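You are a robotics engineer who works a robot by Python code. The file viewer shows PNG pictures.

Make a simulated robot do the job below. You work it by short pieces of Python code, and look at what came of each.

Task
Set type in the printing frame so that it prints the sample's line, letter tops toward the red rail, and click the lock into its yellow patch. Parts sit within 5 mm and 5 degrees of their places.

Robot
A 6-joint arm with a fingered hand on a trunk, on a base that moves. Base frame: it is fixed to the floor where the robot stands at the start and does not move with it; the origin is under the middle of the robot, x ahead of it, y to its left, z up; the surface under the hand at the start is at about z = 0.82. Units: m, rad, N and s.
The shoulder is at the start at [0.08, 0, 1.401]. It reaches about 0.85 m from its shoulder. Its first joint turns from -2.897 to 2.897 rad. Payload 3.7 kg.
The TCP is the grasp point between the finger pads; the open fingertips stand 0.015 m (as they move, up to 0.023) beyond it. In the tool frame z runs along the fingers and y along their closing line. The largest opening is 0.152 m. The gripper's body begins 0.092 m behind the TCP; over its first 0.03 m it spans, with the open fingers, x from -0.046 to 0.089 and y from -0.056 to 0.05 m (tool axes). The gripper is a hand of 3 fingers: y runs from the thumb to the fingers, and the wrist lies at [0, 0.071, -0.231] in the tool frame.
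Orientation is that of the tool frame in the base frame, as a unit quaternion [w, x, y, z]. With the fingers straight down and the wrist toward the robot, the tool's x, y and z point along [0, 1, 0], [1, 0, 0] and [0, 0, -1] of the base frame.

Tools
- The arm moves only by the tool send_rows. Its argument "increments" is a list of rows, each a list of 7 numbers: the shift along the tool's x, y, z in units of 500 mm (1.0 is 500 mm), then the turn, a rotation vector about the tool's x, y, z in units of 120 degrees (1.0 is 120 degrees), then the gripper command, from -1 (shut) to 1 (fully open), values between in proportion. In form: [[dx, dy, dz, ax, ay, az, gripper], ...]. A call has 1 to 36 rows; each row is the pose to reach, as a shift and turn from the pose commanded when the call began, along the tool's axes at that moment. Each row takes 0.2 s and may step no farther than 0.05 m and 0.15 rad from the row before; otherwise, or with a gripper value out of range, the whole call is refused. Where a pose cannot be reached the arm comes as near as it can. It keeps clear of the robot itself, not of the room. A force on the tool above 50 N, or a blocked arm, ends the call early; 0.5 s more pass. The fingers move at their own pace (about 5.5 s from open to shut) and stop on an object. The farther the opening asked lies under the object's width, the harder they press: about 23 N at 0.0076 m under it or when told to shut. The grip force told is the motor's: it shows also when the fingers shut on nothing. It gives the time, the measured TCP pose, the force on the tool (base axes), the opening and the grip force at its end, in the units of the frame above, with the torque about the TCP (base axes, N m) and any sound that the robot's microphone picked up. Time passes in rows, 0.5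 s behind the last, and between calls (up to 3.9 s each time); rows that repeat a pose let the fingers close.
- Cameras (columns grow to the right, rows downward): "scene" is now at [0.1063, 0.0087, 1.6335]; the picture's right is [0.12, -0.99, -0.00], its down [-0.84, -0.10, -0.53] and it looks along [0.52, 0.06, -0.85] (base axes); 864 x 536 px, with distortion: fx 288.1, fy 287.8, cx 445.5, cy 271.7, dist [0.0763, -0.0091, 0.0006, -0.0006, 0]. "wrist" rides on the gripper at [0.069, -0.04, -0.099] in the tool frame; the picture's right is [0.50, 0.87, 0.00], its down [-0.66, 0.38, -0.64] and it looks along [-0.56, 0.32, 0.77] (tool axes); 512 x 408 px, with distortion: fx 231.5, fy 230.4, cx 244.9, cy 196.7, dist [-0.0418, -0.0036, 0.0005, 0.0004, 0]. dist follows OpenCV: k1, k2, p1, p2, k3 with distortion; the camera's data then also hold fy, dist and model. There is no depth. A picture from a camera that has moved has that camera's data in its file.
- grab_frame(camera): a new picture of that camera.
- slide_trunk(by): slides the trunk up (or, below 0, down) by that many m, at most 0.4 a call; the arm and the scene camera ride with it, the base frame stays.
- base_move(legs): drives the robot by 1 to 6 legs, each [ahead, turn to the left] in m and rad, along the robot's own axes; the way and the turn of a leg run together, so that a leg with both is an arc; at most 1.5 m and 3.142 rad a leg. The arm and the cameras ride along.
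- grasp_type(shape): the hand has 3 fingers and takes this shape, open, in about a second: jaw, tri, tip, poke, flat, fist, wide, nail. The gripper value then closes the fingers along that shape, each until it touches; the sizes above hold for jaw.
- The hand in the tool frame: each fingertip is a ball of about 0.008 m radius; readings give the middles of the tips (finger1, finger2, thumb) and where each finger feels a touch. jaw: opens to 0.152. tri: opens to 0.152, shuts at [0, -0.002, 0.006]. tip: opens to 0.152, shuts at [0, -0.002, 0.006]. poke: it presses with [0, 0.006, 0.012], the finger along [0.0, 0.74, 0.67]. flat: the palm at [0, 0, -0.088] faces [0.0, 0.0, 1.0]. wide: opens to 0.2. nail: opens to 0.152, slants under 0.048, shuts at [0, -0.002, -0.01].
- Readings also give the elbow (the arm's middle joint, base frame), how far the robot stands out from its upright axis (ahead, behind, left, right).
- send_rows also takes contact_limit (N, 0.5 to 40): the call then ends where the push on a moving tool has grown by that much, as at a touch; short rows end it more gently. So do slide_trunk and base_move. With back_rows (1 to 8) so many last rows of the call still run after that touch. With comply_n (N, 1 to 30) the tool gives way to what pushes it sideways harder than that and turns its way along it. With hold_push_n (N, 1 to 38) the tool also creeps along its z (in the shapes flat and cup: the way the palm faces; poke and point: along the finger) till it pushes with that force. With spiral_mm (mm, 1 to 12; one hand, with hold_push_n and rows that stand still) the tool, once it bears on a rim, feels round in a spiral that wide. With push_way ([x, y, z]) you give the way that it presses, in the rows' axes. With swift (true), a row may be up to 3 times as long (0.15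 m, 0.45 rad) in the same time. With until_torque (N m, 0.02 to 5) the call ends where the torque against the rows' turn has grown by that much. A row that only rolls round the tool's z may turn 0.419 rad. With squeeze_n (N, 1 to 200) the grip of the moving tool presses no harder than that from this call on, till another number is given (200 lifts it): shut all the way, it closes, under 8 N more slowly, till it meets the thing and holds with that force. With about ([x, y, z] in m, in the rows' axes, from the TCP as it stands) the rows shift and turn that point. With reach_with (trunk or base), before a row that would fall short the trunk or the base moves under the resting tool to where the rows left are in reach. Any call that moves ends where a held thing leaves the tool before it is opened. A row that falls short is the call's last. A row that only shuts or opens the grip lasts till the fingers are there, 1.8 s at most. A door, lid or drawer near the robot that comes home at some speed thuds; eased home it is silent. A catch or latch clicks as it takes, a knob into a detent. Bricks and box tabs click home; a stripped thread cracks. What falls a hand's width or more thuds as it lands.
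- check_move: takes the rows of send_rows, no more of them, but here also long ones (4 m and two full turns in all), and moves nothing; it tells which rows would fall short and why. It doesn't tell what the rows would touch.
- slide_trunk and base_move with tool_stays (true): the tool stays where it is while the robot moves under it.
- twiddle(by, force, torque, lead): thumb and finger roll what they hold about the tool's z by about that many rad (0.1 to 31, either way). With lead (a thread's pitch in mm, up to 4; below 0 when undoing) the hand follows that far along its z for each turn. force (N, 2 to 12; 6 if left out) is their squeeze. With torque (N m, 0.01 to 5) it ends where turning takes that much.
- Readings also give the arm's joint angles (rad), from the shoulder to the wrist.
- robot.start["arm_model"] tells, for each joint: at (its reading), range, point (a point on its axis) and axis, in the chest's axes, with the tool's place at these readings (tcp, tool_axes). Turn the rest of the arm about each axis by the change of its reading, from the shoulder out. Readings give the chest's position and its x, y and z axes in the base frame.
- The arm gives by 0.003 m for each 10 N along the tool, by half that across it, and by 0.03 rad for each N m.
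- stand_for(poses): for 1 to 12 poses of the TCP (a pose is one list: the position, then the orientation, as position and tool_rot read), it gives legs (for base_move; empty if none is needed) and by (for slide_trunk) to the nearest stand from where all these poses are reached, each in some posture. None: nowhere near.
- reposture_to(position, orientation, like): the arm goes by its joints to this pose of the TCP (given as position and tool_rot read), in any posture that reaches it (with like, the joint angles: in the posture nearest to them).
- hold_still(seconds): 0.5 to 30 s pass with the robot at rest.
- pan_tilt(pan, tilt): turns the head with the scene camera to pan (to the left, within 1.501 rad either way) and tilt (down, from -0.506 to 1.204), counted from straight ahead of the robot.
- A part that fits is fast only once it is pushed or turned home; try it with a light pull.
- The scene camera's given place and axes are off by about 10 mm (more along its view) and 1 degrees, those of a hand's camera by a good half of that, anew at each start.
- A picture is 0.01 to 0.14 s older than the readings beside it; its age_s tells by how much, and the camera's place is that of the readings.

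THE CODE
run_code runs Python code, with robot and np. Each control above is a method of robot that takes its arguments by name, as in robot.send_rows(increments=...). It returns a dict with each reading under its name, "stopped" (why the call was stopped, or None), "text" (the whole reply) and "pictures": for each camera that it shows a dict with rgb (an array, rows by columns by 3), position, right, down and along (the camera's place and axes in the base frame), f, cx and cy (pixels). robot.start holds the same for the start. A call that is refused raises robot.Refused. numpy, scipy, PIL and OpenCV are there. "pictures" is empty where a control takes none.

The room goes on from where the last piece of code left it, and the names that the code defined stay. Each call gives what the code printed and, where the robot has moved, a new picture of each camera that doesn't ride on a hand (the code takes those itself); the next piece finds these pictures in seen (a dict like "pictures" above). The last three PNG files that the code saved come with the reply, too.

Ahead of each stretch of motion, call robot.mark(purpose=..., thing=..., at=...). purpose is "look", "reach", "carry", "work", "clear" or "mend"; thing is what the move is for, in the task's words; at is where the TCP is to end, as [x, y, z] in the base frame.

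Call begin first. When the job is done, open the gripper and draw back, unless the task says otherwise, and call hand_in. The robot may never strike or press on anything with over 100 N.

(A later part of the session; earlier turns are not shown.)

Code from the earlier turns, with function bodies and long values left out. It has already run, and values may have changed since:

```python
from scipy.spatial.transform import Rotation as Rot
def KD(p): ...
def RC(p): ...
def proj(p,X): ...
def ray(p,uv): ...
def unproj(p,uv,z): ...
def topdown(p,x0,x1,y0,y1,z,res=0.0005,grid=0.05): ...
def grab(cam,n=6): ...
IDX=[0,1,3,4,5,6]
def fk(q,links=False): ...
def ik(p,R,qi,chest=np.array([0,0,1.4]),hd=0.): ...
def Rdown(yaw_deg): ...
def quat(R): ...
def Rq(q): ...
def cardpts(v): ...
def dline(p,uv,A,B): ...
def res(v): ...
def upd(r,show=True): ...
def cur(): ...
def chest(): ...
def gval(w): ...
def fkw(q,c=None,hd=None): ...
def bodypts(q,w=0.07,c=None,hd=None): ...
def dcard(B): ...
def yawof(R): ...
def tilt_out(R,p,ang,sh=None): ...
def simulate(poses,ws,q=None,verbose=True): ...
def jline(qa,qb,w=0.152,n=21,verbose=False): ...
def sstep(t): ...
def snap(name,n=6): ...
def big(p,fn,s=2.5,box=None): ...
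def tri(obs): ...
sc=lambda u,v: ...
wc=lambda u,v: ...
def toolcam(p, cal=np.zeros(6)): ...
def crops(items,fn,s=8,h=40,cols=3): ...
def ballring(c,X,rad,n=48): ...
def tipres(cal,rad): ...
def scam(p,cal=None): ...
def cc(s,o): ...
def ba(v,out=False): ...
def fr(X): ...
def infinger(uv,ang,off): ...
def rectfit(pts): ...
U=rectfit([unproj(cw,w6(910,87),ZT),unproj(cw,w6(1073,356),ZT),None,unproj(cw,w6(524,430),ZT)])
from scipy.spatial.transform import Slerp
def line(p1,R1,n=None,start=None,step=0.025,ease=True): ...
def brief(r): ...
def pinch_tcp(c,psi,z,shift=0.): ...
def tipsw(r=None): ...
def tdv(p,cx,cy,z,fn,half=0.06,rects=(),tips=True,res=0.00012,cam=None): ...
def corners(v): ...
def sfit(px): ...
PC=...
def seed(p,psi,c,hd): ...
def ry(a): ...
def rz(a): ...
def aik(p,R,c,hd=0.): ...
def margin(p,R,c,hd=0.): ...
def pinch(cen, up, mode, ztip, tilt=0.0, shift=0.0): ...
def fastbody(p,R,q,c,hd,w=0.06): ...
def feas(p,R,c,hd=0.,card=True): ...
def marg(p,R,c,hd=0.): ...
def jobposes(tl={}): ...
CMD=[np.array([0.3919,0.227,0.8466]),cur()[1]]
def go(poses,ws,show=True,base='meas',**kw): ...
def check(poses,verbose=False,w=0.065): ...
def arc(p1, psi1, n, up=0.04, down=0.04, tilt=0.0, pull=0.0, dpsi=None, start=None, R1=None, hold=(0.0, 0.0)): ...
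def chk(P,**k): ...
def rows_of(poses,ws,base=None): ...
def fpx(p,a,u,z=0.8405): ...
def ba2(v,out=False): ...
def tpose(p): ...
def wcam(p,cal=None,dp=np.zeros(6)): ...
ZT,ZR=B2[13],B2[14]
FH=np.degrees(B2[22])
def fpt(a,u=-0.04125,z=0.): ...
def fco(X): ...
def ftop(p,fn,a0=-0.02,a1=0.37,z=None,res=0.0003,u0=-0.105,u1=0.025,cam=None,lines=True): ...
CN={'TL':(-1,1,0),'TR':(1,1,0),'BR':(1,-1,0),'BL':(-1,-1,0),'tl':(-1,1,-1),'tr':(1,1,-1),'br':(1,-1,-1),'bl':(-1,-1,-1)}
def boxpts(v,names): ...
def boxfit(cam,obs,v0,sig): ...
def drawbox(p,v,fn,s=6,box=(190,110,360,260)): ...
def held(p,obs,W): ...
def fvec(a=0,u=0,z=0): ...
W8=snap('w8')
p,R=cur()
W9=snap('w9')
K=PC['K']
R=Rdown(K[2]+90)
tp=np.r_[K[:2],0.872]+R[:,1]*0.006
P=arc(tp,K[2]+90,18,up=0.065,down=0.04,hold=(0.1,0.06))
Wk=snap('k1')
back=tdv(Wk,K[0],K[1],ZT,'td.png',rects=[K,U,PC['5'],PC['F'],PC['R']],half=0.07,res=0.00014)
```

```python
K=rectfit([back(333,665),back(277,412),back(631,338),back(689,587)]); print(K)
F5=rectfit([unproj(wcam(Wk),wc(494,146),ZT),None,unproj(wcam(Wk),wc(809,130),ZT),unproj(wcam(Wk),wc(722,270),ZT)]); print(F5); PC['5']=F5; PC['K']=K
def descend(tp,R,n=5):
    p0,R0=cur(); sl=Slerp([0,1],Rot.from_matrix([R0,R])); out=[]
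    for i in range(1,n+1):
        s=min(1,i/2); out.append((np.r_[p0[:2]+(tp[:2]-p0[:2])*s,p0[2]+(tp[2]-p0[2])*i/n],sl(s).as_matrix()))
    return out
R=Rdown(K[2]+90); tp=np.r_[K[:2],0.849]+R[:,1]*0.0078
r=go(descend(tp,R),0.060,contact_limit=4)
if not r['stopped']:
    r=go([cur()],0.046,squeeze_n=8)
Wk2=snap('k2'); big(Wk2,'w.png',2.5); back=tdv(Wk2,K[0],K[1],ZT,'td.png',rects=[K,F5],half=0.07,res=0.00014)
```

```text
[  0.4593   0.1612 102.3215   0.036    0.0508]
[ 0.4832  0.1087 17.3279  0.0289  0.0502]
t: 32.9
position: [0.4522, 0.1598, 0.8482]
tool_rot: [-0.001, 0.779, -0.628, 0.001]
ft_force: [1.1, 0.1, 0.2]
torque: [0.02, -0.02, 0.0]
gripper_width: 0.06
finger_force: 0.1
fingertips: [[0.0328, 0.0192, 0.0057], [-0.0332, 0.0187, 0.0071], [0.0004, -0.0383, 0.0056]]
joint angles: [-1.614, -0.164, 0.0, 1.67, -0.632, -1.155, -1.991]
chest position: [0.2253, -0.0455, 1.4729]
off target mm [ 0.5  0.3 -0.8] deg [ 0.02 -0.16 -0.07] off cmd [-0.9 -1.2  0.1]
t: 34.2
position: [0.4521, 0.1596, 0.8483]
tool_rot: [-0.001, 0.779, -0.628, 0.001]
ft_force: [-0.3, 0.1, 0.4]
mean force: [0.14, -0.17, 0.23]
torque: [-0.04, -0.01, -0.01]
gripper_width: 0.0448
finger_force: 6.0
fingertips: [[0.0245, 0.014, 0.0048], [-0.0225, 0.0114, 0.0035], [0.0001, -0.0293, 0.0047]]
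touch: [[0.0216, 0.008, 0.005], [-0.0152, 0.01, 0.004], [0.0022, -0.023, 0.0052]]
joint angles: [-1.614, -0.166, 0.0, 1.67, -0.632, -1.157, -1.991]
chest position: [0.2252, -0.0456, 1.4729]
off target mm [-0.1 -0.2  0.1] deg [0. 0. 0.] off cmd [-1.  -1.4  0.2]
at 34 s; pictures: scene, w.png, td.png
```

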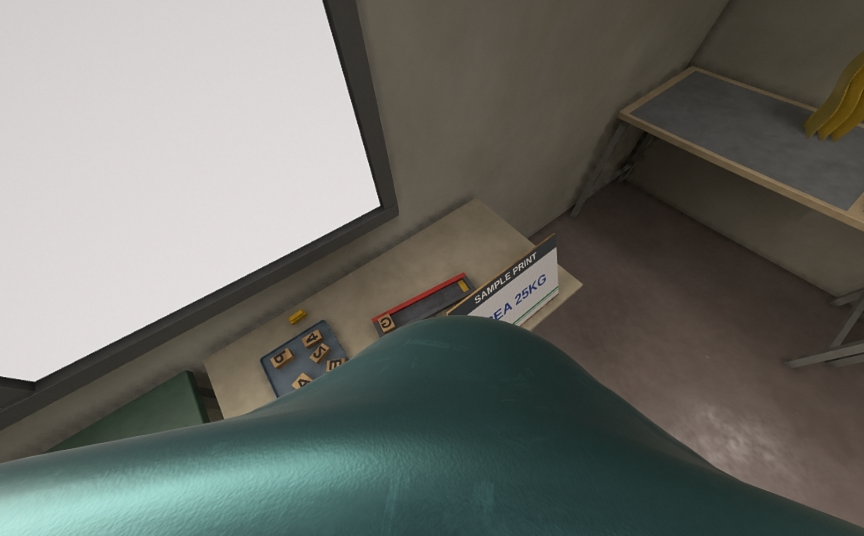

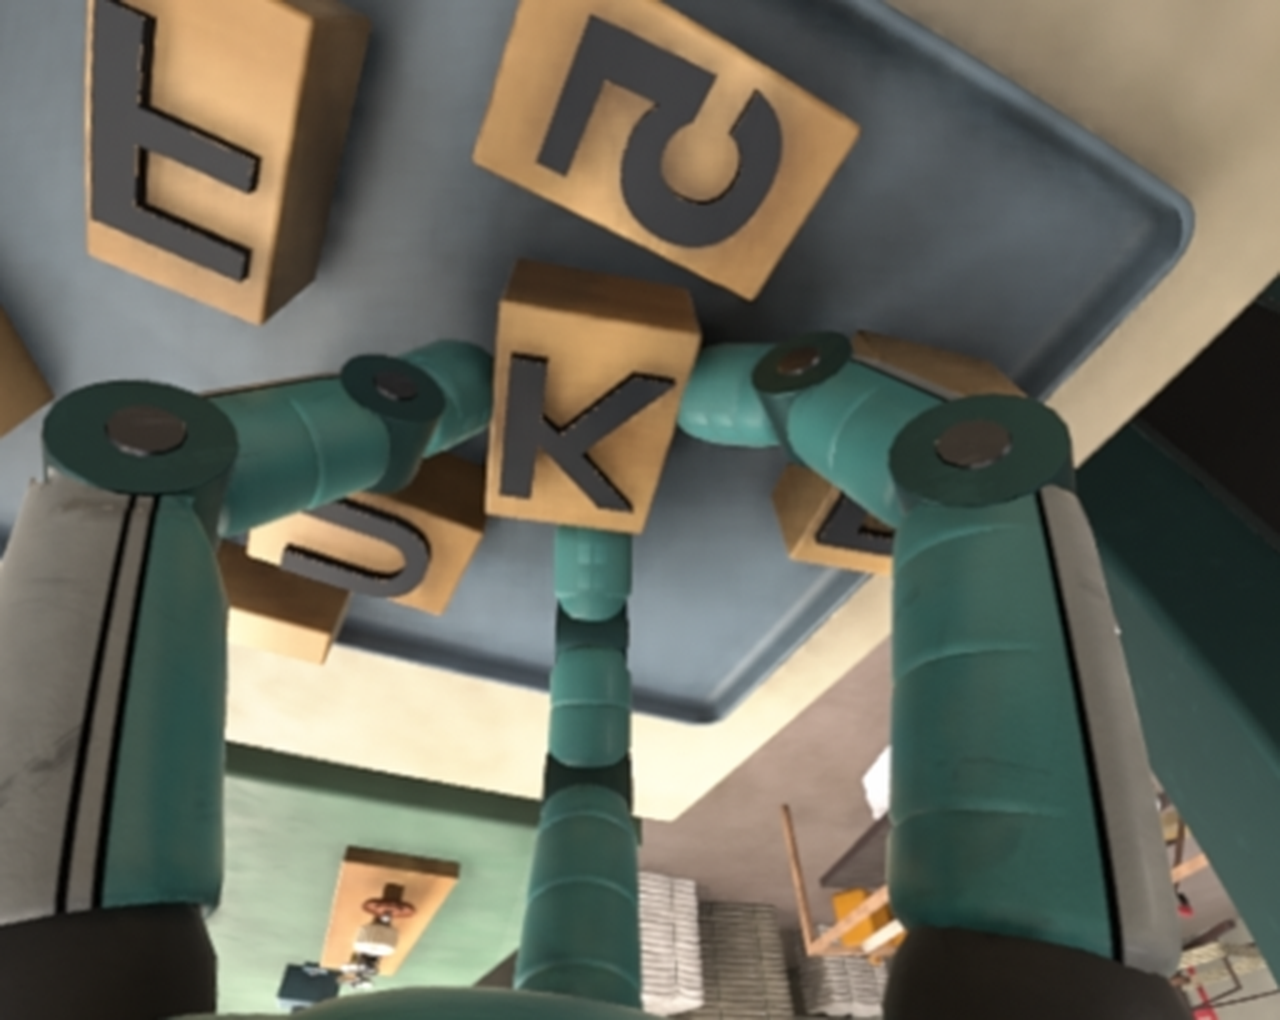

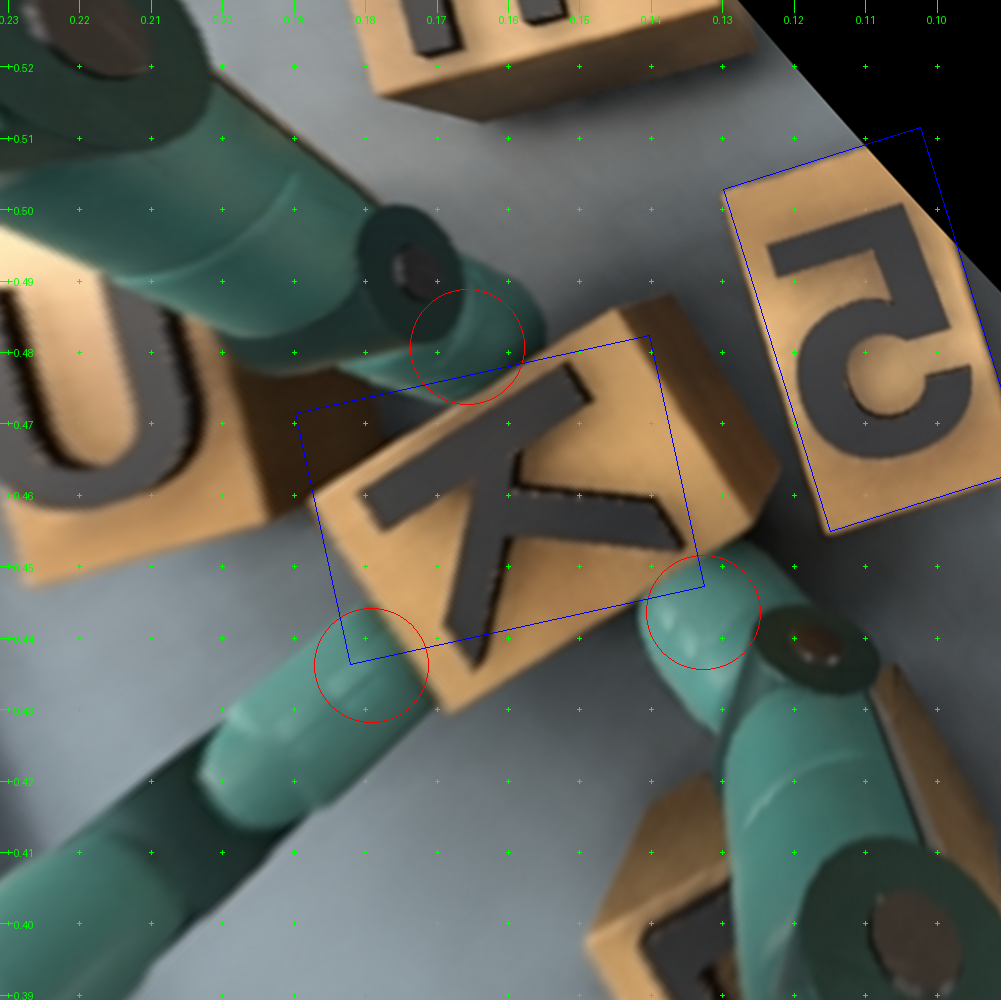

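```python
def inhand(p,obs,W,up,H=0.0228):
    t,R=tpose(p); v=boxfit(wcam(p),obs,np.r_[t+R@[0,0.0,0.002],np.radians(up),0,0,W,0.05,H],[.1,.1,.1,1,.2,.2,.0008,.0002,.0007])
    print('centre',v[:3],'up %.1f pitch %.1f roll %.1f'%tuple(np.degrees(v[3:6])),'size',v[6:]*1000,'in tool',(R.T@(v[:3]-t)*1000).round(1)); return v
vK=inhand(Wk2,{'TL':wc(641,534),'TR':wc(484,515),'BR':wc(499,301),'BL':wc(701,333),'br':wc(517,259),'bl':wc(691,288)},0.0357,122)
def aim(p,v,a,z,u=-0.04125):
    # level tool pose that puts the held type's top middle over (a,u), square to the frame, TCP at height z
    t,R=tpose(p); d=np.radians(FH)-v[3]; off=rz(d)@(t-v[:3]); return np.r_[(fpt(a,u)+off)[:2],z],yawof(R)+np.degrees(d)
tp,psi=aim(Wk2,vK,0.0535+0.024+0.018,0.881,u=-0.040); print(tp,psi)
P=arc(tp,psi,22,up=0.085,down=0.035,hold=(0.14,0.06)); print(chk(P)); print([round(float(p[2]),3) for p,_ in P])
robot.mark(purpose='carry',thing='type K',at=[float(tp[0]),float(tp[1]),0.8595])
r=go(P,0.046,base='cmd')
Wk3=snap('k3'); big(Wk3,'w.png',2.5); fb=ftop(Wk3,'f.png',a0=-0.0,a1=0.18,res=0.00014)
```

```text
px rms 0.51
centre [0.4582 0.1561 0.8472] up 122.4 pitch 0.0 roll -0.6 size [35.677  50.0126 22.4859] in tool [ 5.  -5.   1.5]
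[ 0.7074 -0.0523  0.881 ] -277.52140837398525
{'slack': 46.5, 'q6': 0.26, 'q7': 0.95, 'q2': -0.18, 'card': 76.0, 'dq': 0.09}
[0.859, 0.869, 0.877, 0.885, 0.891, 0.897, 0.901, 0.904, 0.907, 0.909, 0.91, 0.91, 0.909, 0.908, 0.906, 0.904, 0.901, 0.898, 0.894, 0.89, 0.886, 0.881]
t: 35.6
position: [0.4671, 0.1481, 0.8883]
tool_rot: [-0.005, 0.744, -0.668, -0.001]
ft_force: [-0.1, 0.2, -0.3]
torque: [0.0, 0.0, 0.02]
gripper_width: 0.045
finger_force: 0.0
fingertips: [[0.0275, 0.0158, 0.006], [-0.0276, 0.0146, 0.0061], [0.0003, -0.031, 0.006]]
joint angles: [-1.553, -0.176, 0.0, 1.838, -0.611, -1.306, -2.047]
chest position: [0.2254, -0.0457, 1.4729]
stopped in row 5: the held thing left the tool; the commanded pose is now the measured one
off target mm [-240.3  200.4    7.3] deg [  0.09  -0.67 103.68] off cmd [0. 0. 0.]
at 36 s; pictures: scene, w.png, f.png
```

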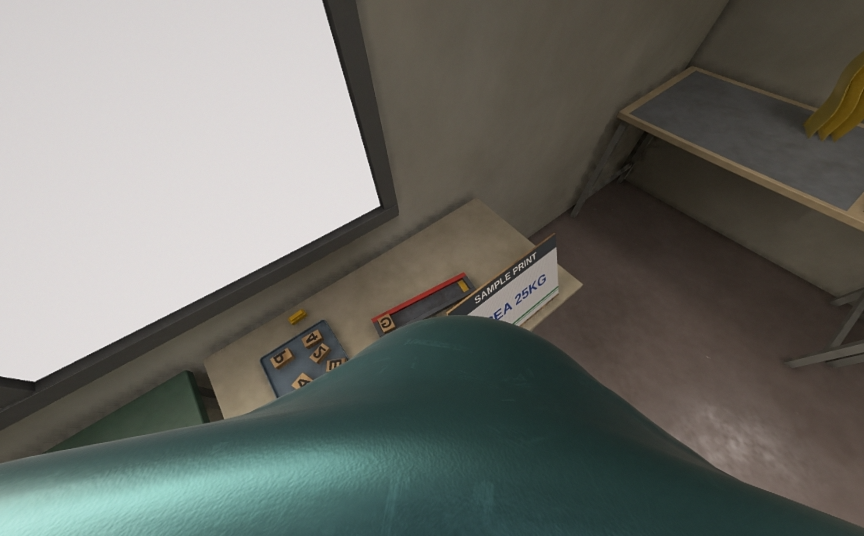

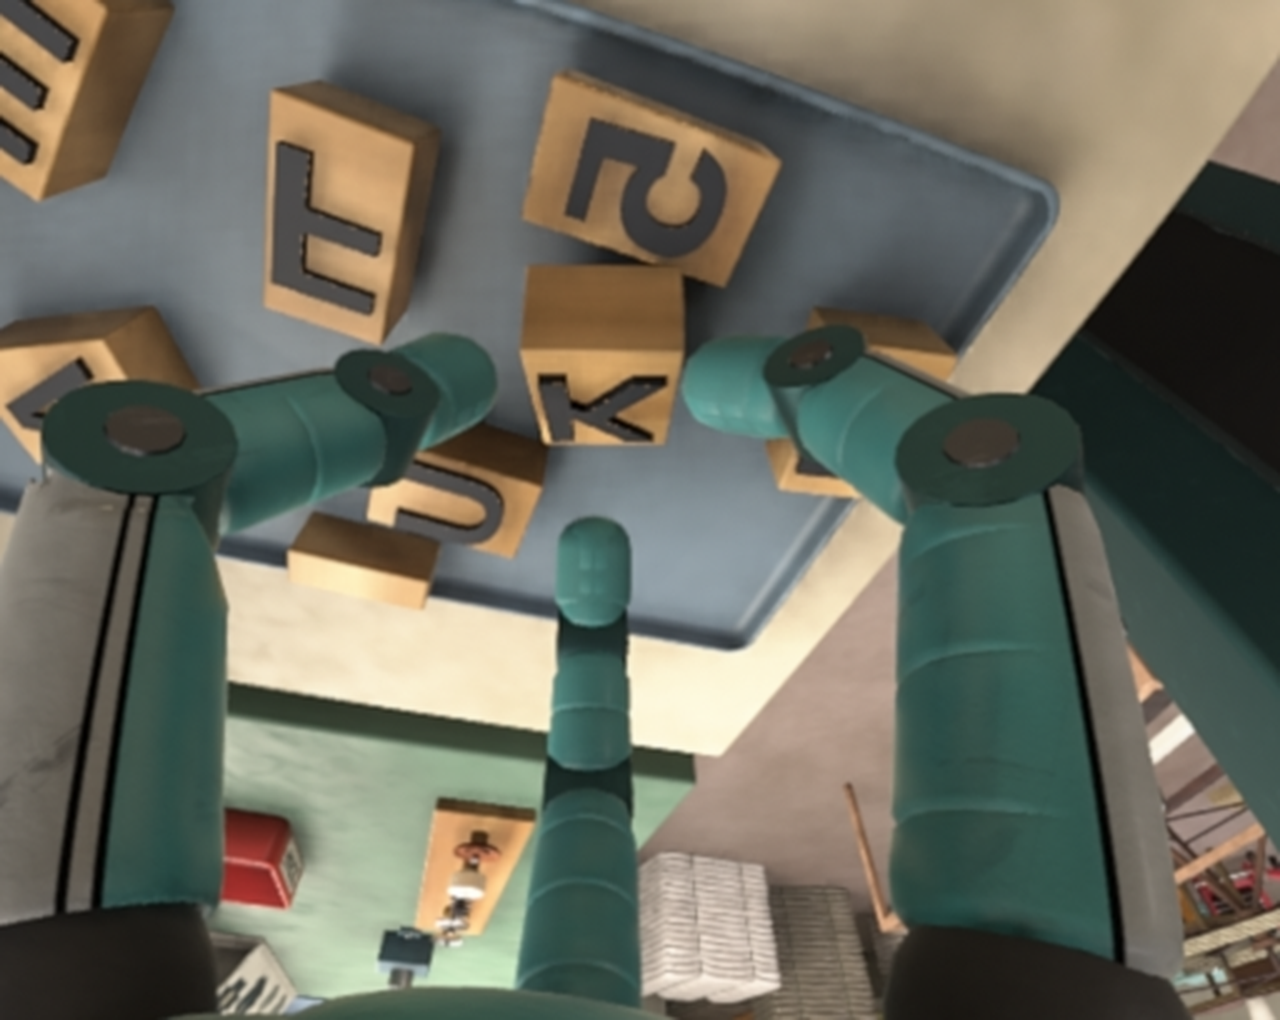

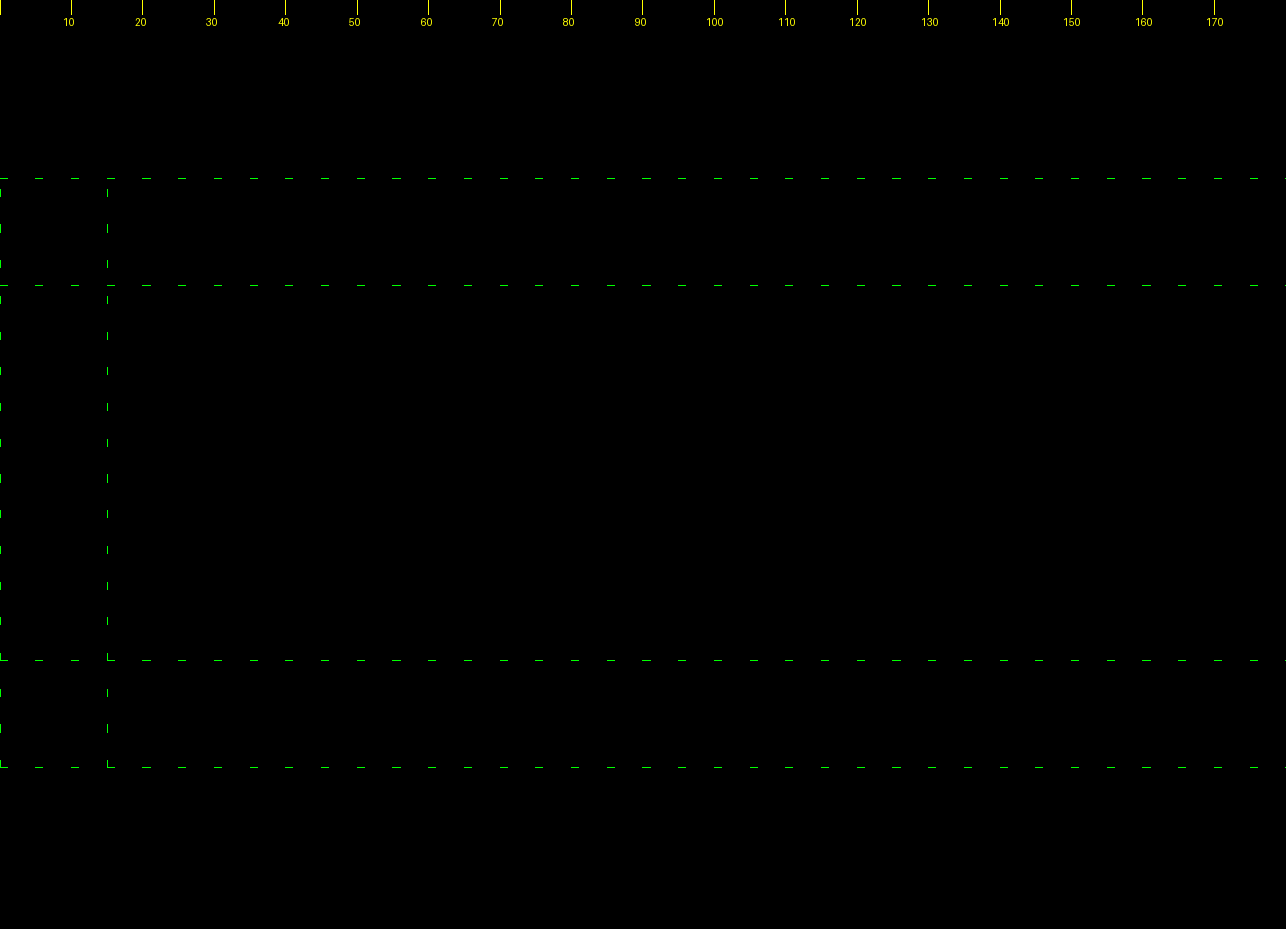

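```python
Wk4=snap('k4'); print(np.abs(Wk4['rgb'].astype(int)-Wk3['rgb']).mean(), Wk4['position']-Wk3['position'])
big(Wk4,'b.png',8,(160,70,320,230))
t,R=tpose(Wk4)
vK=boxfit(wcam(Wk4),{'TL':wc(665,445),'TR':wc(543,445),'BR':wc(521,348),'BL':wc(685,350),'br':wc(527,266),'bl':wc(682,267)},[0.458,0.15,0.856,np.radians(120),-0.4,0,0.0357,0.05,0.0228],[.1,.1,.1,1,1,1,.0003,.0002,.0004])
print(vK[:3],np.degrees(vK[3:6])); print(dict(zip(CN,boxpts(vK,CN).round(4).tolist())))
cw=wcam(Wk4); ZT2=0.8465
F5=rectfit([unproj(cw,wc(*uv),ZT2) for uv in [(522,218),(555,79),(781,162),(725,288)]]); print('5',F5)
U=rectfit([unproj(cw,wc(367,518),ZT2),None,unproj(cw,wc(543,488),ZT2),unproj(cw,wc(513,558),ZT2)]); print('U',U)
back=tdv(Wk4,0.45,0.17,ZT2,'td.png',rects=[F5,U,PC['R'],PC['F']],half=0.09,res=0.00018)
```

```text
2.4200734655841503 [0. 0. 0.]
px rms 0.2
[0.4624 0.1528 0.8545] [125.7663 -29.9575  -1.1291]
{'TL': [0.4354, 0.1599, 0.8417], 'TR': [0.4643, 0.181, 0.8424], 'BR': [0.4894, 0.1457, 0.8673], 'BL': [0.4605, 0.1246, 0.8667], 'tl': [0.4424, 0.151, 0.822], 'tr': [0.4713, 0.172, 0.8227], 'br': [0.4964, 0.1368, 0.8477], 'bl': [0.4675, 0.1157, 0.847]}
5 [ 0.4838  0.1078 18.7732  0.028   0.0491]
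U [ 0.4766  0.2152 15.1456  0.034   0.0494]
at 36 s; pictures: b.png, td.png
```

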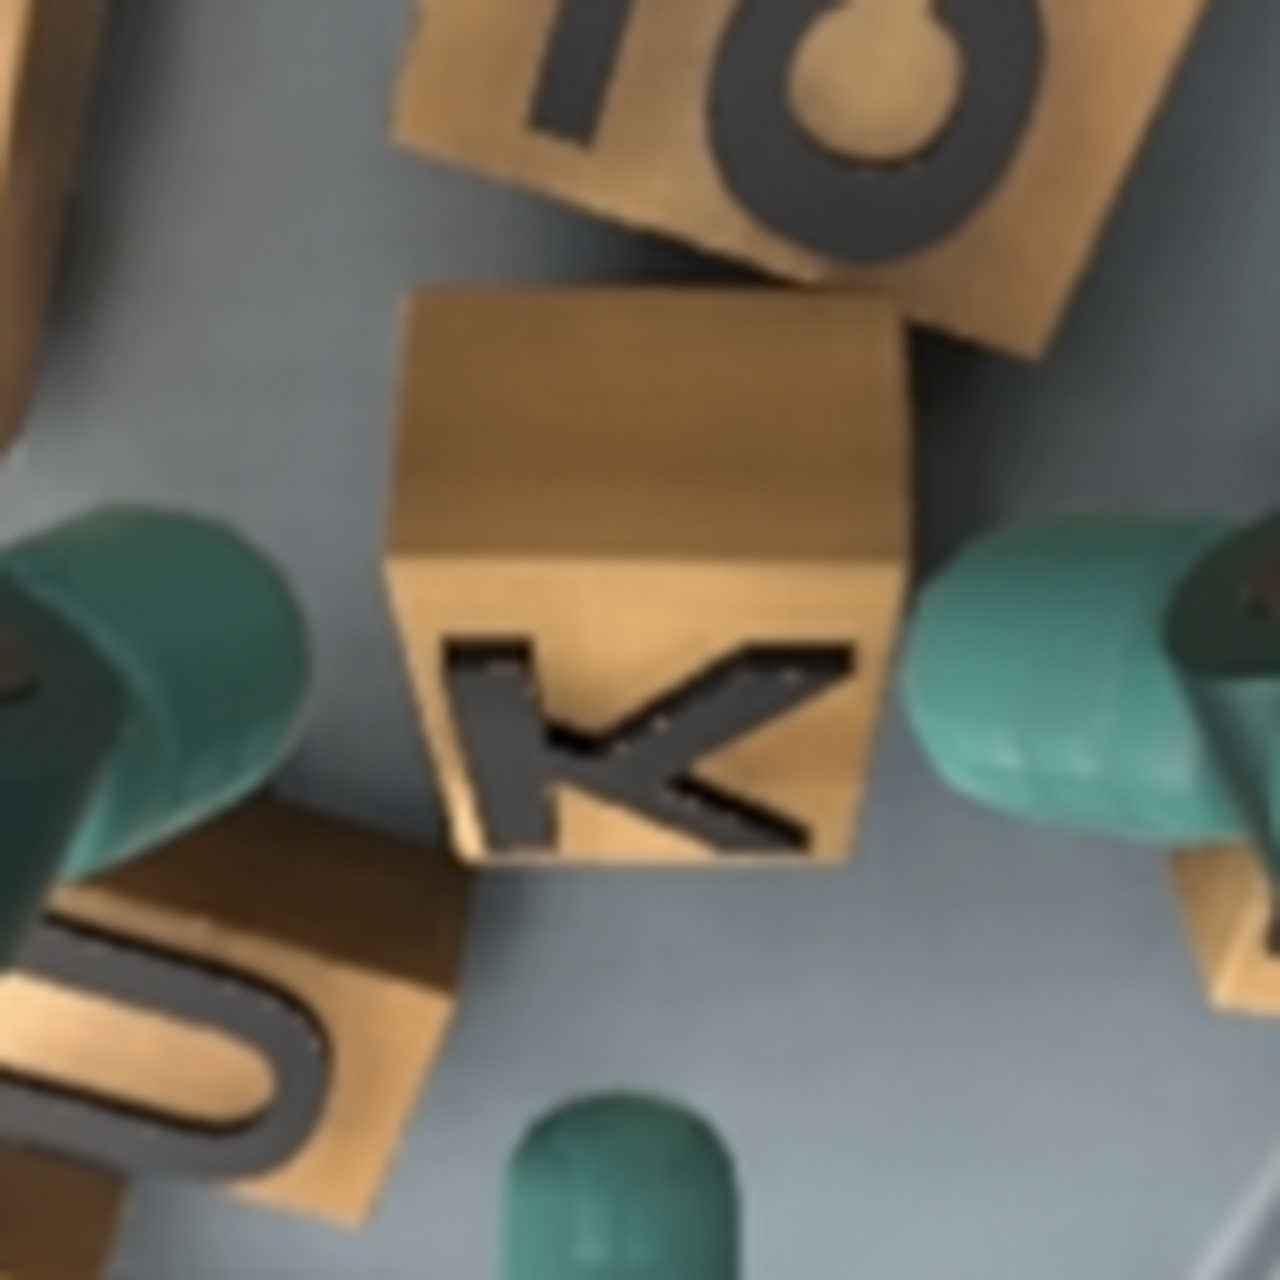

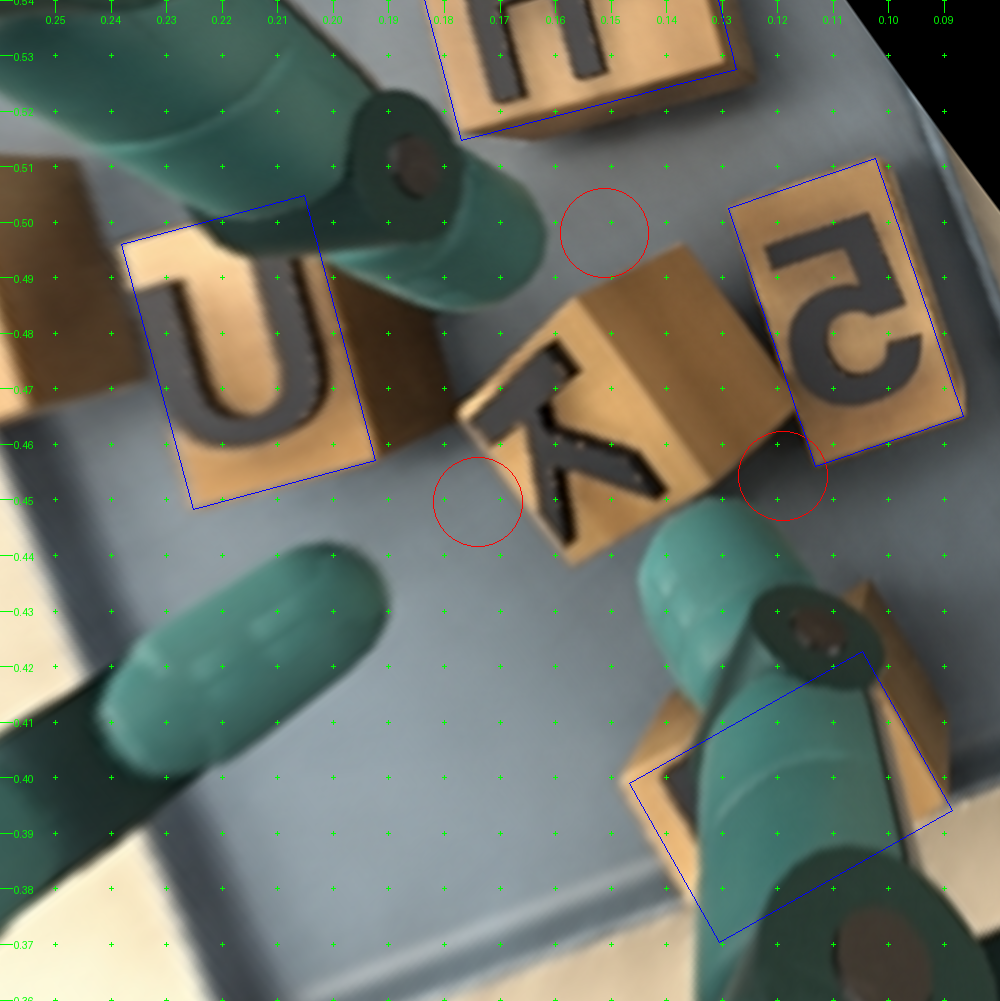

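```python
def spinch(pl,up,mode,tilt,W):
    # pinch across the width at point pl; mode = tool yaw minus letter-up; tilt lowers the letter's top end
    e=np.array([np.cos(np.radians(up)),np.sin(np.radians(up)),0]); Rt=Rot.from_rotvec(np.cross([0,0,1.],e)*np.radians(tilt)).as_matrix()
    s=-1 if mode in (0,120,240) else 1; h=(W/2+0.008)/0.866/2
    return np.array(pl)+Rt@(s*e*h+[0,0,0.0062]),Rt@Rdown(up+mode)
upK=np.degrees(vK[3]); Rb=rz(vK[3]-np.pi/2)@Rot.from_rotvec([vK[4],vK[5],0]).as_matrix(); pl=vK[:3]-0.007*Rb[:,2]+[0,0,0.001]; print(pl)
c,hd=chest()
for mode in (0,60,120,180,240,300):
    for tilt in (0,15,30):
        q,sl=aik(*spinch(pl,upK,mode,tilt,0.0357),c,hd); print(mode,tilt,q[IDX].round(2),round(sl,3))
    q,sl=aik(*spinch(fpt(0.096,z=0.853),FH,mode,0,0.0357),c,hd); print('   put',q[IDX].round(2),round(sl,3))
```

```text
[0.4646 0.1501 0.8495]
0 0 [-1.52  0.02  1.5  -0.63 -1.84 -1.15] 0.116
0 15 [-1.68  0.14  1.27 -0.79 -1.98 -1.03] 0.078
0 30 [-1.79  0.32  0.85 -0.88 -2.05 -0.85] 0.028
   put [-0.48  0.61  0.61 -0.1  -1.91 -0.15] 0.01
60 0 [-1.62 -0.14  1.68 -0.65 -1.26 -1.91] 0.148
60 15 [-1.8  -0.02  1.47 -0.86 -1.44 -1.83] 0.109
60 30 [-1.91  0.14  1.13 -1.02 -1.57 -1.75] 0.058
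   put [-0.61  0.54  0.73 -0.6  -1.65 -1.  ] 0.019
120 0 [-1.21 -0.25  1.77  0.29 -0.88  2.69] 0.167
120 15 [-1.48 -0.2   1.75 -0.17 -0.97  3.05] 0.162
120 30 [-1.7  -0.09  1.61 -0.49 -1.14 -3.03] 0.134
   put [-0.61  0.15  1.35 -0.64 -1.18 -1.97] 0.091
180 0 [-1.15 -0.08  1.61  0.7  -1.47  1.64] 0.136
180 15 [-1.37 -0.04  1.6   0.41 -1.42  1.88] 0.133
180 30 [-1.56  0.05  1.46  0.15 -1.42  2.09] 0.108
   put [-0.43  0.16  1.35  0.17 -0.83  2.87] 0.09
240 0 [-1.14  0.11  1.4   0.45 -2.06  0.74] 0.098
240 15 [-1.33  0.15  1.37  0.31 -2.04  0.97] 0.094
240 30 [-1.49  0.23  1.21  0.17 -2.02  1.17] 0.07
   put [-0.27  0.23  1.25  0.7  -1.39  1.64] 0.075
300 0 [-1.43  0.19  1.29 -0.1  -2.17 -0.15] 0.081
300 15 [-1.57  0.31  1.04 -0.18 -2.18  0.06] 0.048
300 30 [-1.68  0.59  0.37 -0.21 -1.98  0.33] 0.001
   put [-0.34  0.67  0.48  0.46 -1.68  0.69] 0.004
at 36 s; pictures: none, as the robot has not moved
```

```python
pl=vK[:3]-0.0075*Rb[:,2]+0.001*Rb[:,1]+[0,0,0.001]
tp,R=spinch(pl,upK,60,13,0.0357)
robot.mark(purpose='mend',thing='type K',at=[float(x) for x in tp])
p0,R0=cur(); sl=Slerp([0,1],Rot.from_matrix([R0,R]))
P=[(np.r_[p0[:2]+(tp[:2]-p0[:2])*s,p0[2]+(tp[2]-p0[2])*z],sl(s).as_matrix()) for s,z in [(0.25,0.03),(0.55,0.1),(0.85,0.22),(1,0.4),(1,0.6),(1,0.8),(1,1)]]
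print(chk(P))
r=go(P,0.055,contact_limit=4)
Wk5=snap('k5'); big(Wk5,'w0.png',2)
print(tipsw())
if not r['stopped'] and not r.get('touch'):
    r=go([cur()],0.034,squeeze_n=10)
Wk6=snap('k6'); big(Wk6,'w.png',2.5)
```

```text
{'slack': 114.4, 'q6': 0.53, 'q7': 1.0, 'q2': -0.15, 'card': 239.0, 'dq': 0.08}
t: 38.1
position: [0.4546, 0.1647, 0.853]
tool_rot: [0.026, 0.738, -0.665, 0.11]
ft_force: [-1.4, 0.0, 0.9]
torque: [-0.03, -0.02, -0.01]
gripper_width: 0.0546
finger_force: 0.1
fingertips: [[0.0308, 0.0174, 0.006], [-0.031, 0.0182, 0.0061], [0.0, -0.0354, 0.0055]]
joint angles: [-1.775, -0.028, 0.0, 1.494, -0.833, -1.421, -1.841]
chest position: [0.2252, -0.0456, 1.4729]
off target mm [-0.3  1.2  1.8] deg [-0.15  0.24  0.16] off cmd [-0.3  1.2  1.8]
[[0.441  0.1315 0.8513]
 [0.4346 0.1918 0.839 ]
 [0.4903 0.1677 0.8515]]
t: 39.4
position: [0.4546, 0.1647, 0.8529]
tool_rot: [0.026, 0.738, -0.665, 0.11]
ft_force: [0.5, -0.8, -0.4]
mean force: [0.25, 0.0, -0.07]
torque: [0.02, -0.02, 0.02]
gripper_width: 0.0372
finger_force: 9.4
fingertips: [[0.0238, 0.0143, 0.0055], [-0.0138, 0.0078, 0.0025], [-0.0002, -0.0259, 0.0058]]
touch: [[0.0219, 0.009, 0.0062], [-0.0075, 0.0053, 0.0049], [0.0033, -0.0217, 0.0065]]
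joint angles: [-1.775, -0.028, 0.0, 1.494, -0.833, -1.419, -1.841]
chest position: [0.2252, -0.0455, 1.4729]
off target mm [ 0.   0.  -0.1] deg [0. 0. 0.] off cmd [-0.3  1.2  1.7]
at 39 s; pictures: scene, w0.png, w.png
```

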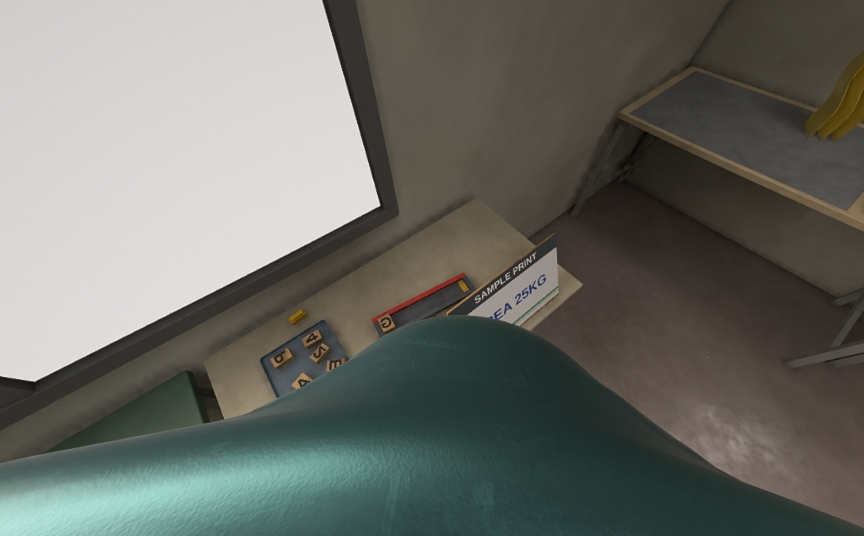

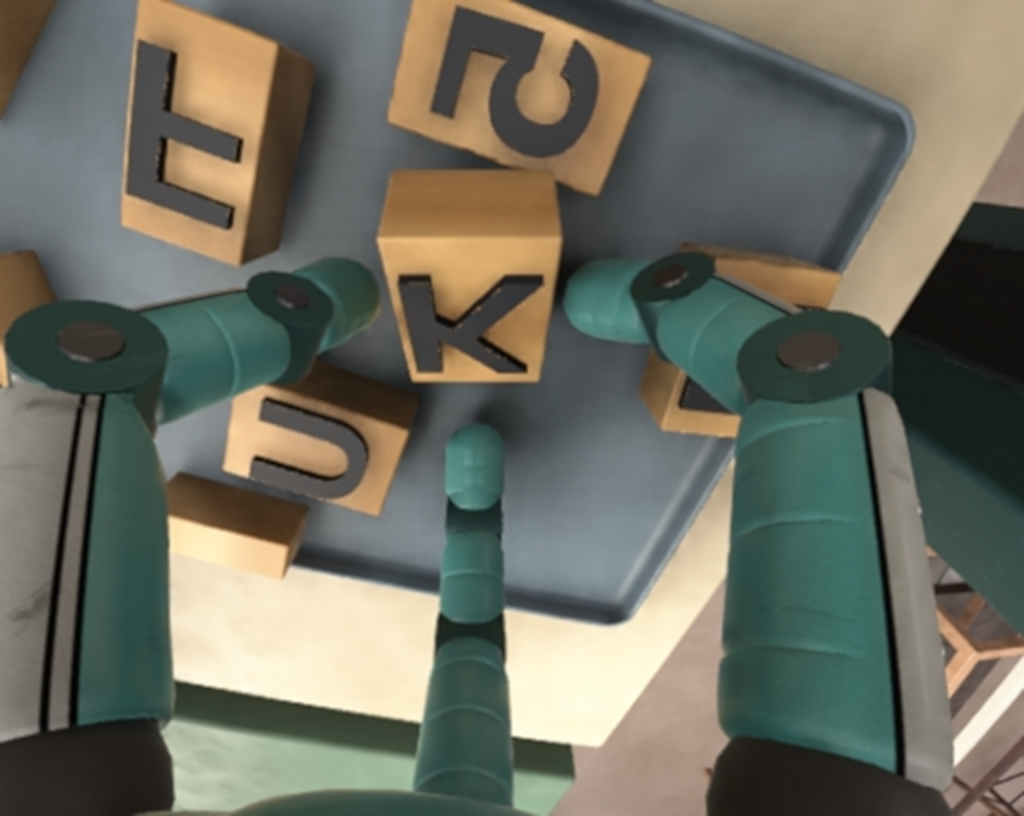

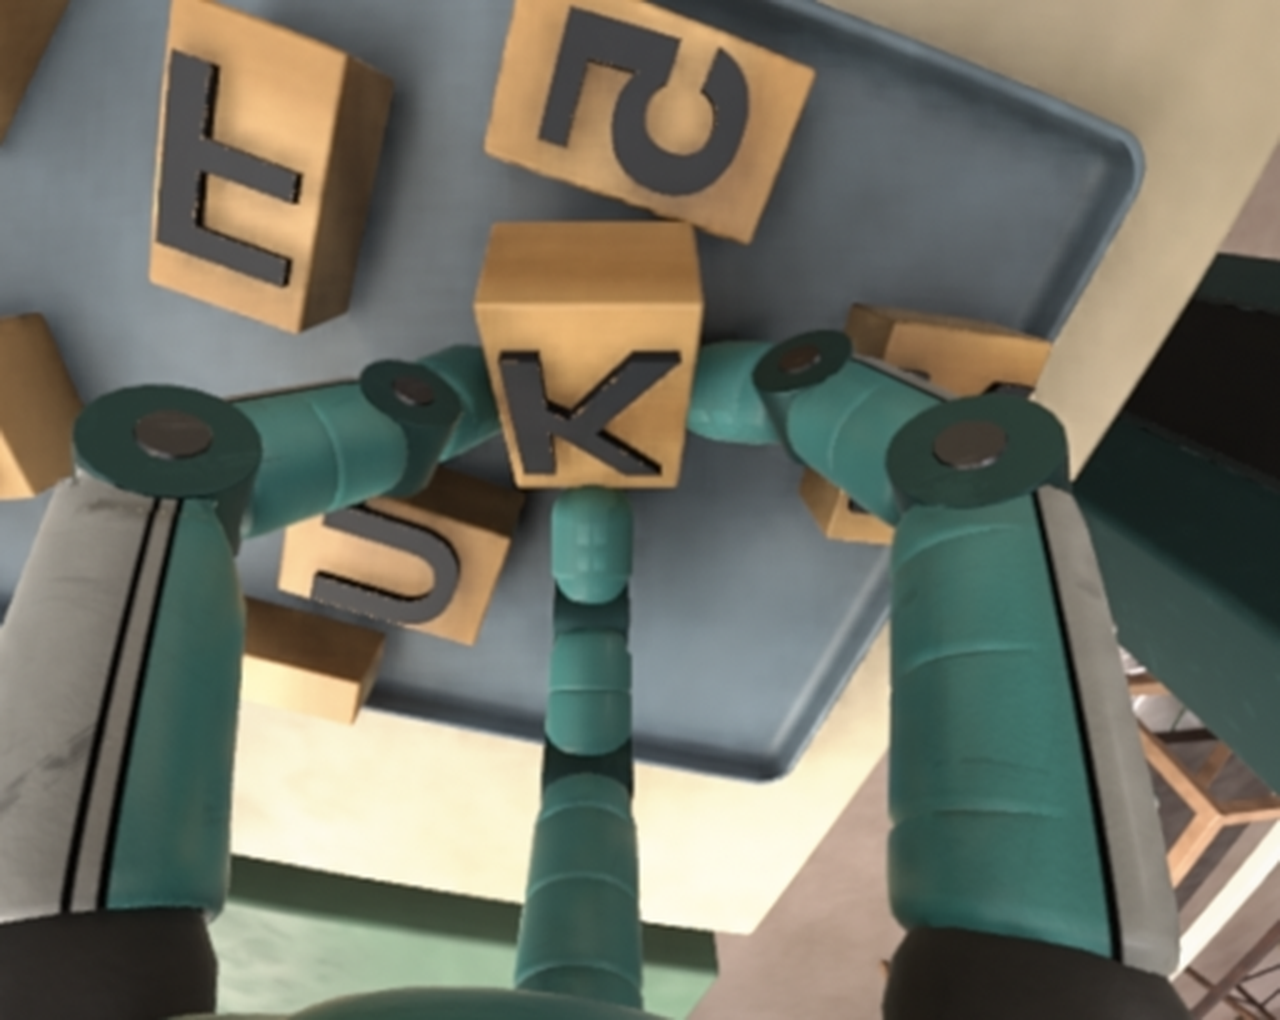

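```python
p,R=CMD
r=go([(p+np.array(d)/1000,R) for d in [(-1,1,3),(-3,4,9),(-4,6,16),(-4,6,23),(-3,5,29)]],0.028,base='cmd',squeeze_n=10)
Wk7=snap('k7'); big(Wk7,'w.png',2.5)
```

```text
t: 40.9
position: [0.4504, 0.1696, 0.8816]
tool_rot: [0.026, 0.738, -0.665, 0.11]
ft_force: [-0.1, -0.4, 0.3]
torque: [0.01, 0.01, -0.01]
gripper_width: 0.0372
finger_force: 9.8
fingertips: [[0.0238, 0.0143, 0.0055], [-0.0138, 0.0078, 0.0025], [-0.0002, -0.0259, 0.0058]]
touch: [[0.0213, 0.0084, 0.0063], [-0.0083, 0.0048, 0.0039], [0.0037, -0.0208, 0.0056]]
joint angles: [-1.791, -0.031, 0.0, 1.611, -0.824, -1.51, -1.915]
chest position: [0.2252, -0.0456, 1.4729]
off target mm [-1.5  1.1  1.4] deg [-0.15  0.24  0.16] off cmd [-1.5  1.1  1.4]
at 41 s; pictures: scene, w.png
```

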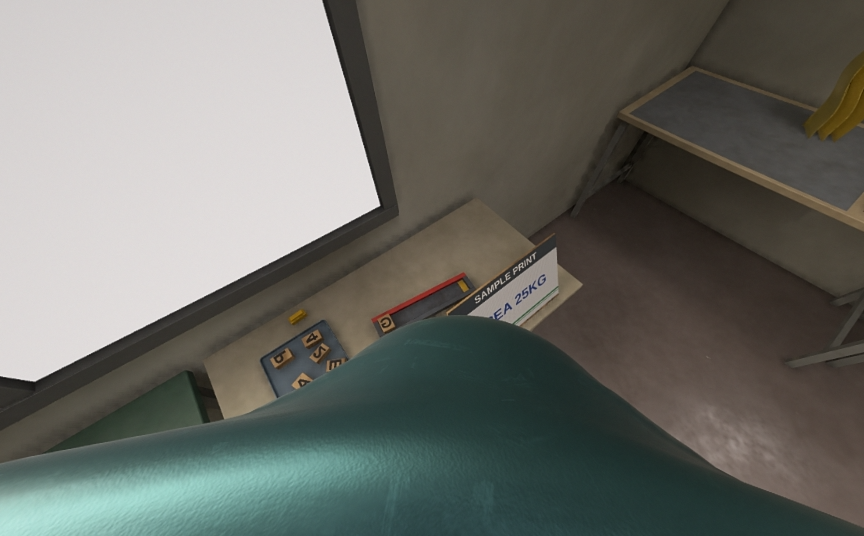

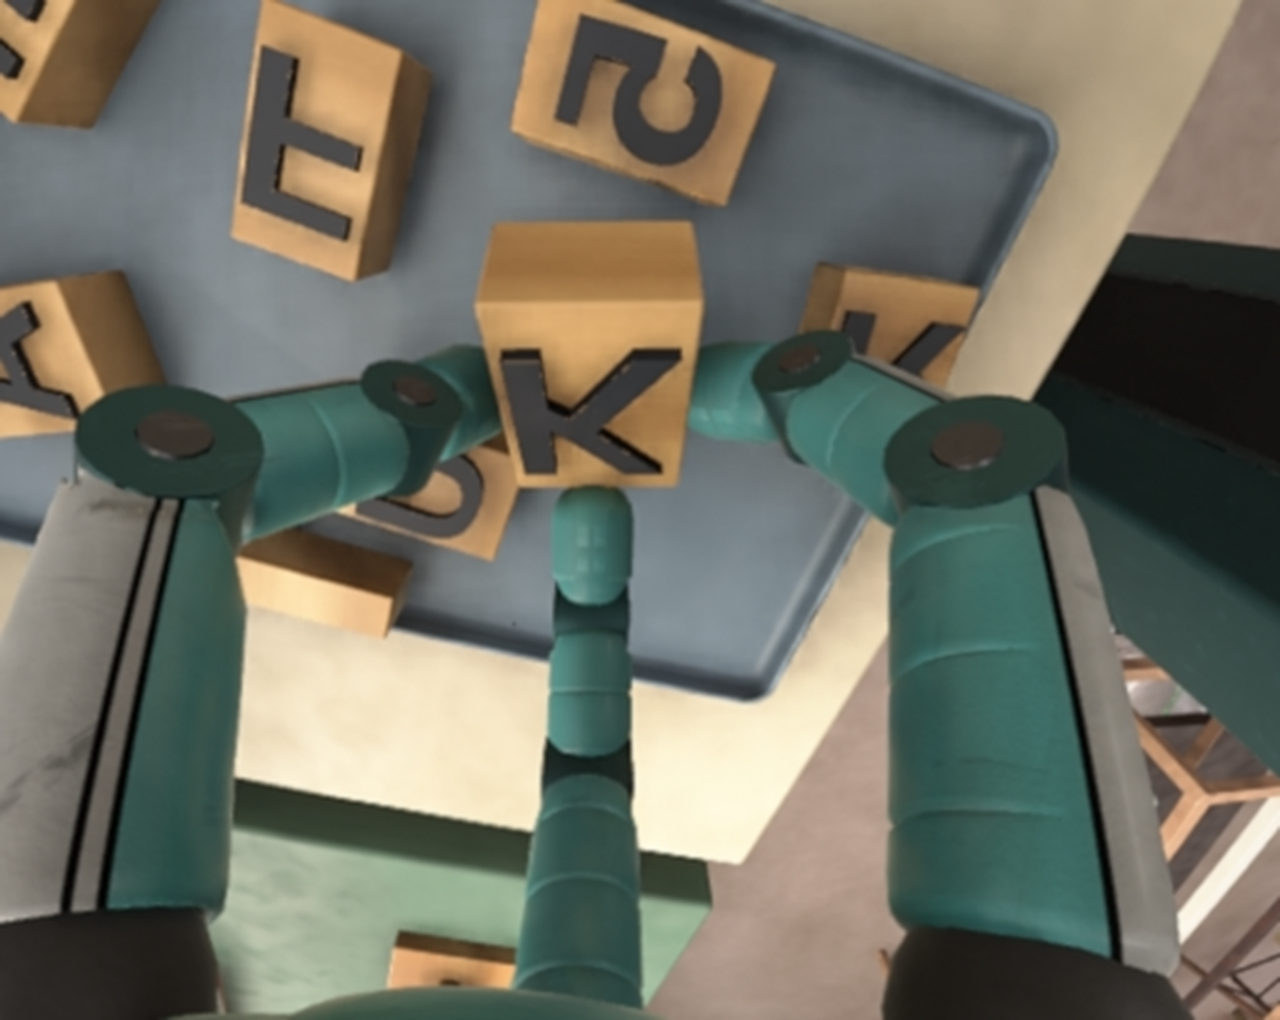

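```python
def inhand(p,obs,W,up,H=0.0228,pitch=0,roll=0):
    t,R=tpose(p); v=boxfit(wcam(p),obs,np.r_[t+R@[0,0.0,0.002],np.radians([up,pitch,roll]),W,0.05,H],[.1,.1,.1,1,.3,.3,.0008,.0002,.0007])
    print('centre',v[:3],fco(v[:3]).round(1),'up %.1f (frame %+.1f) pitch %.1f roll %.1f'%(np.degrees(v[3]),np.degrees(v[3])-FH,*np.degrees(v[4:6])),'size',v[6:]*1000,'in tool',(R.T@(v[:3]-t)*1000).round(1)); return v
def Rbox(v): return rz(v[3]-np.pi/2)@Rot.from_rotvec([v[4],v[5],0]).as_matrix()
def aim6(p,v,a,ztop,u=-0.040,keep_roll=False):
    t,R=tpose(p); Rg=rz(np.radians(FH)-np.pi/2)@Rot.from_rotvec([0,v[5]*keep_roll,0]).as_matrix(); D=Rg@Rbox(v).T
    return fpt(a,u,ztop)+D@(t-v[:3]),D@R
vK=inhand(Wk7,{'TL':wc(677,486),'TR':wc(517,487),'BR':wc(475,302),'BL':wc(704,301),'br':wc(495,223),'bl':wc(692,221)},0.0357,125,pitch=-30)
tp,R=aim6(Wk7,vK,0.0975,ZR+0.036); print(tp,yawof(R),R[:,2])
P=arc(tp,yawof(R),20,up=0.045,down=0.035,hold=(0.0,0.06),R1=R); print(chk(P)); print([round(float(p[2]),3) for p,_ in P])
robot.mark(purpose='carry',thing='type K',at=[float(tp[0]),float(tp[1]),float(tp[2]-0.023)])
r=go(P,0.028,base='cmd')
Wk8=snap('k8'); big(Wk8,'w.png',2.5); fb=ftop(Wk8,'f.png',a0=-0.0,a1=0.18,res=0.00014)
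```

```text
px rms 0.24
centre [0.4578 0.1586 0.8835] [-167.9 -231.1   41.8] up 126.7 (frame +114.0) pitch -28.1 roll 0.0 size [35.9079 49.9707 23.3248] in tool [11.8 -5.8  0.5]
[ 0.7148 -0.0569  0.8815] 72.98013566383585 [ 0.254   0.0651 -0.965 ]
{'slack': 80.8, 'q6': 0.3, 'q7': 1.09, 'q2': -0.05, 'card': 74.0, 'dq': 0.1}
[0.887, 0.892, 0.897, 0.901, 0.904, 0.907, 0.909, 0.91, 0.911, 0.911, 0.91, 0.909, 0.907, 0.905, 0.902, 0.899, 0.895, 0.891, 0.887, 0.881]
t: 45.4
position: [0.7163, -0.0561, 0.8823]
tool_rot: [0.12, 0.152, 0.98, 0.053]
ft_force: [-0.3, -0.1, 0.5]
torque: [-0.04, 0.0, 0.01]
gripper_width: 0.0372
finger_force: 10.3
fingertips: [[0.0246, 0.0135, 0.0058], [-0.0138, 0.0078, 0.0025], [-0.0002, -0.0259, 0.0058]]
touch: [[0.0218, 0.009, 0.006], [-0.0089, 0.0056, 0.0036], [0.0037, -0.0205, 0.0066]]
joint angles: [-0.599, 0.272, 0.0, 1.286, -0.585, -1.658, -1.018]
chest position: [0.2253, -0.0455, 1.4729]
off target mm [1.5 0.8 0.8] deg [0.05 0.15 0.31] off cmd [1.5 0.8 0.8]
at 45 s; pictures: scene, w.png, f.png
```

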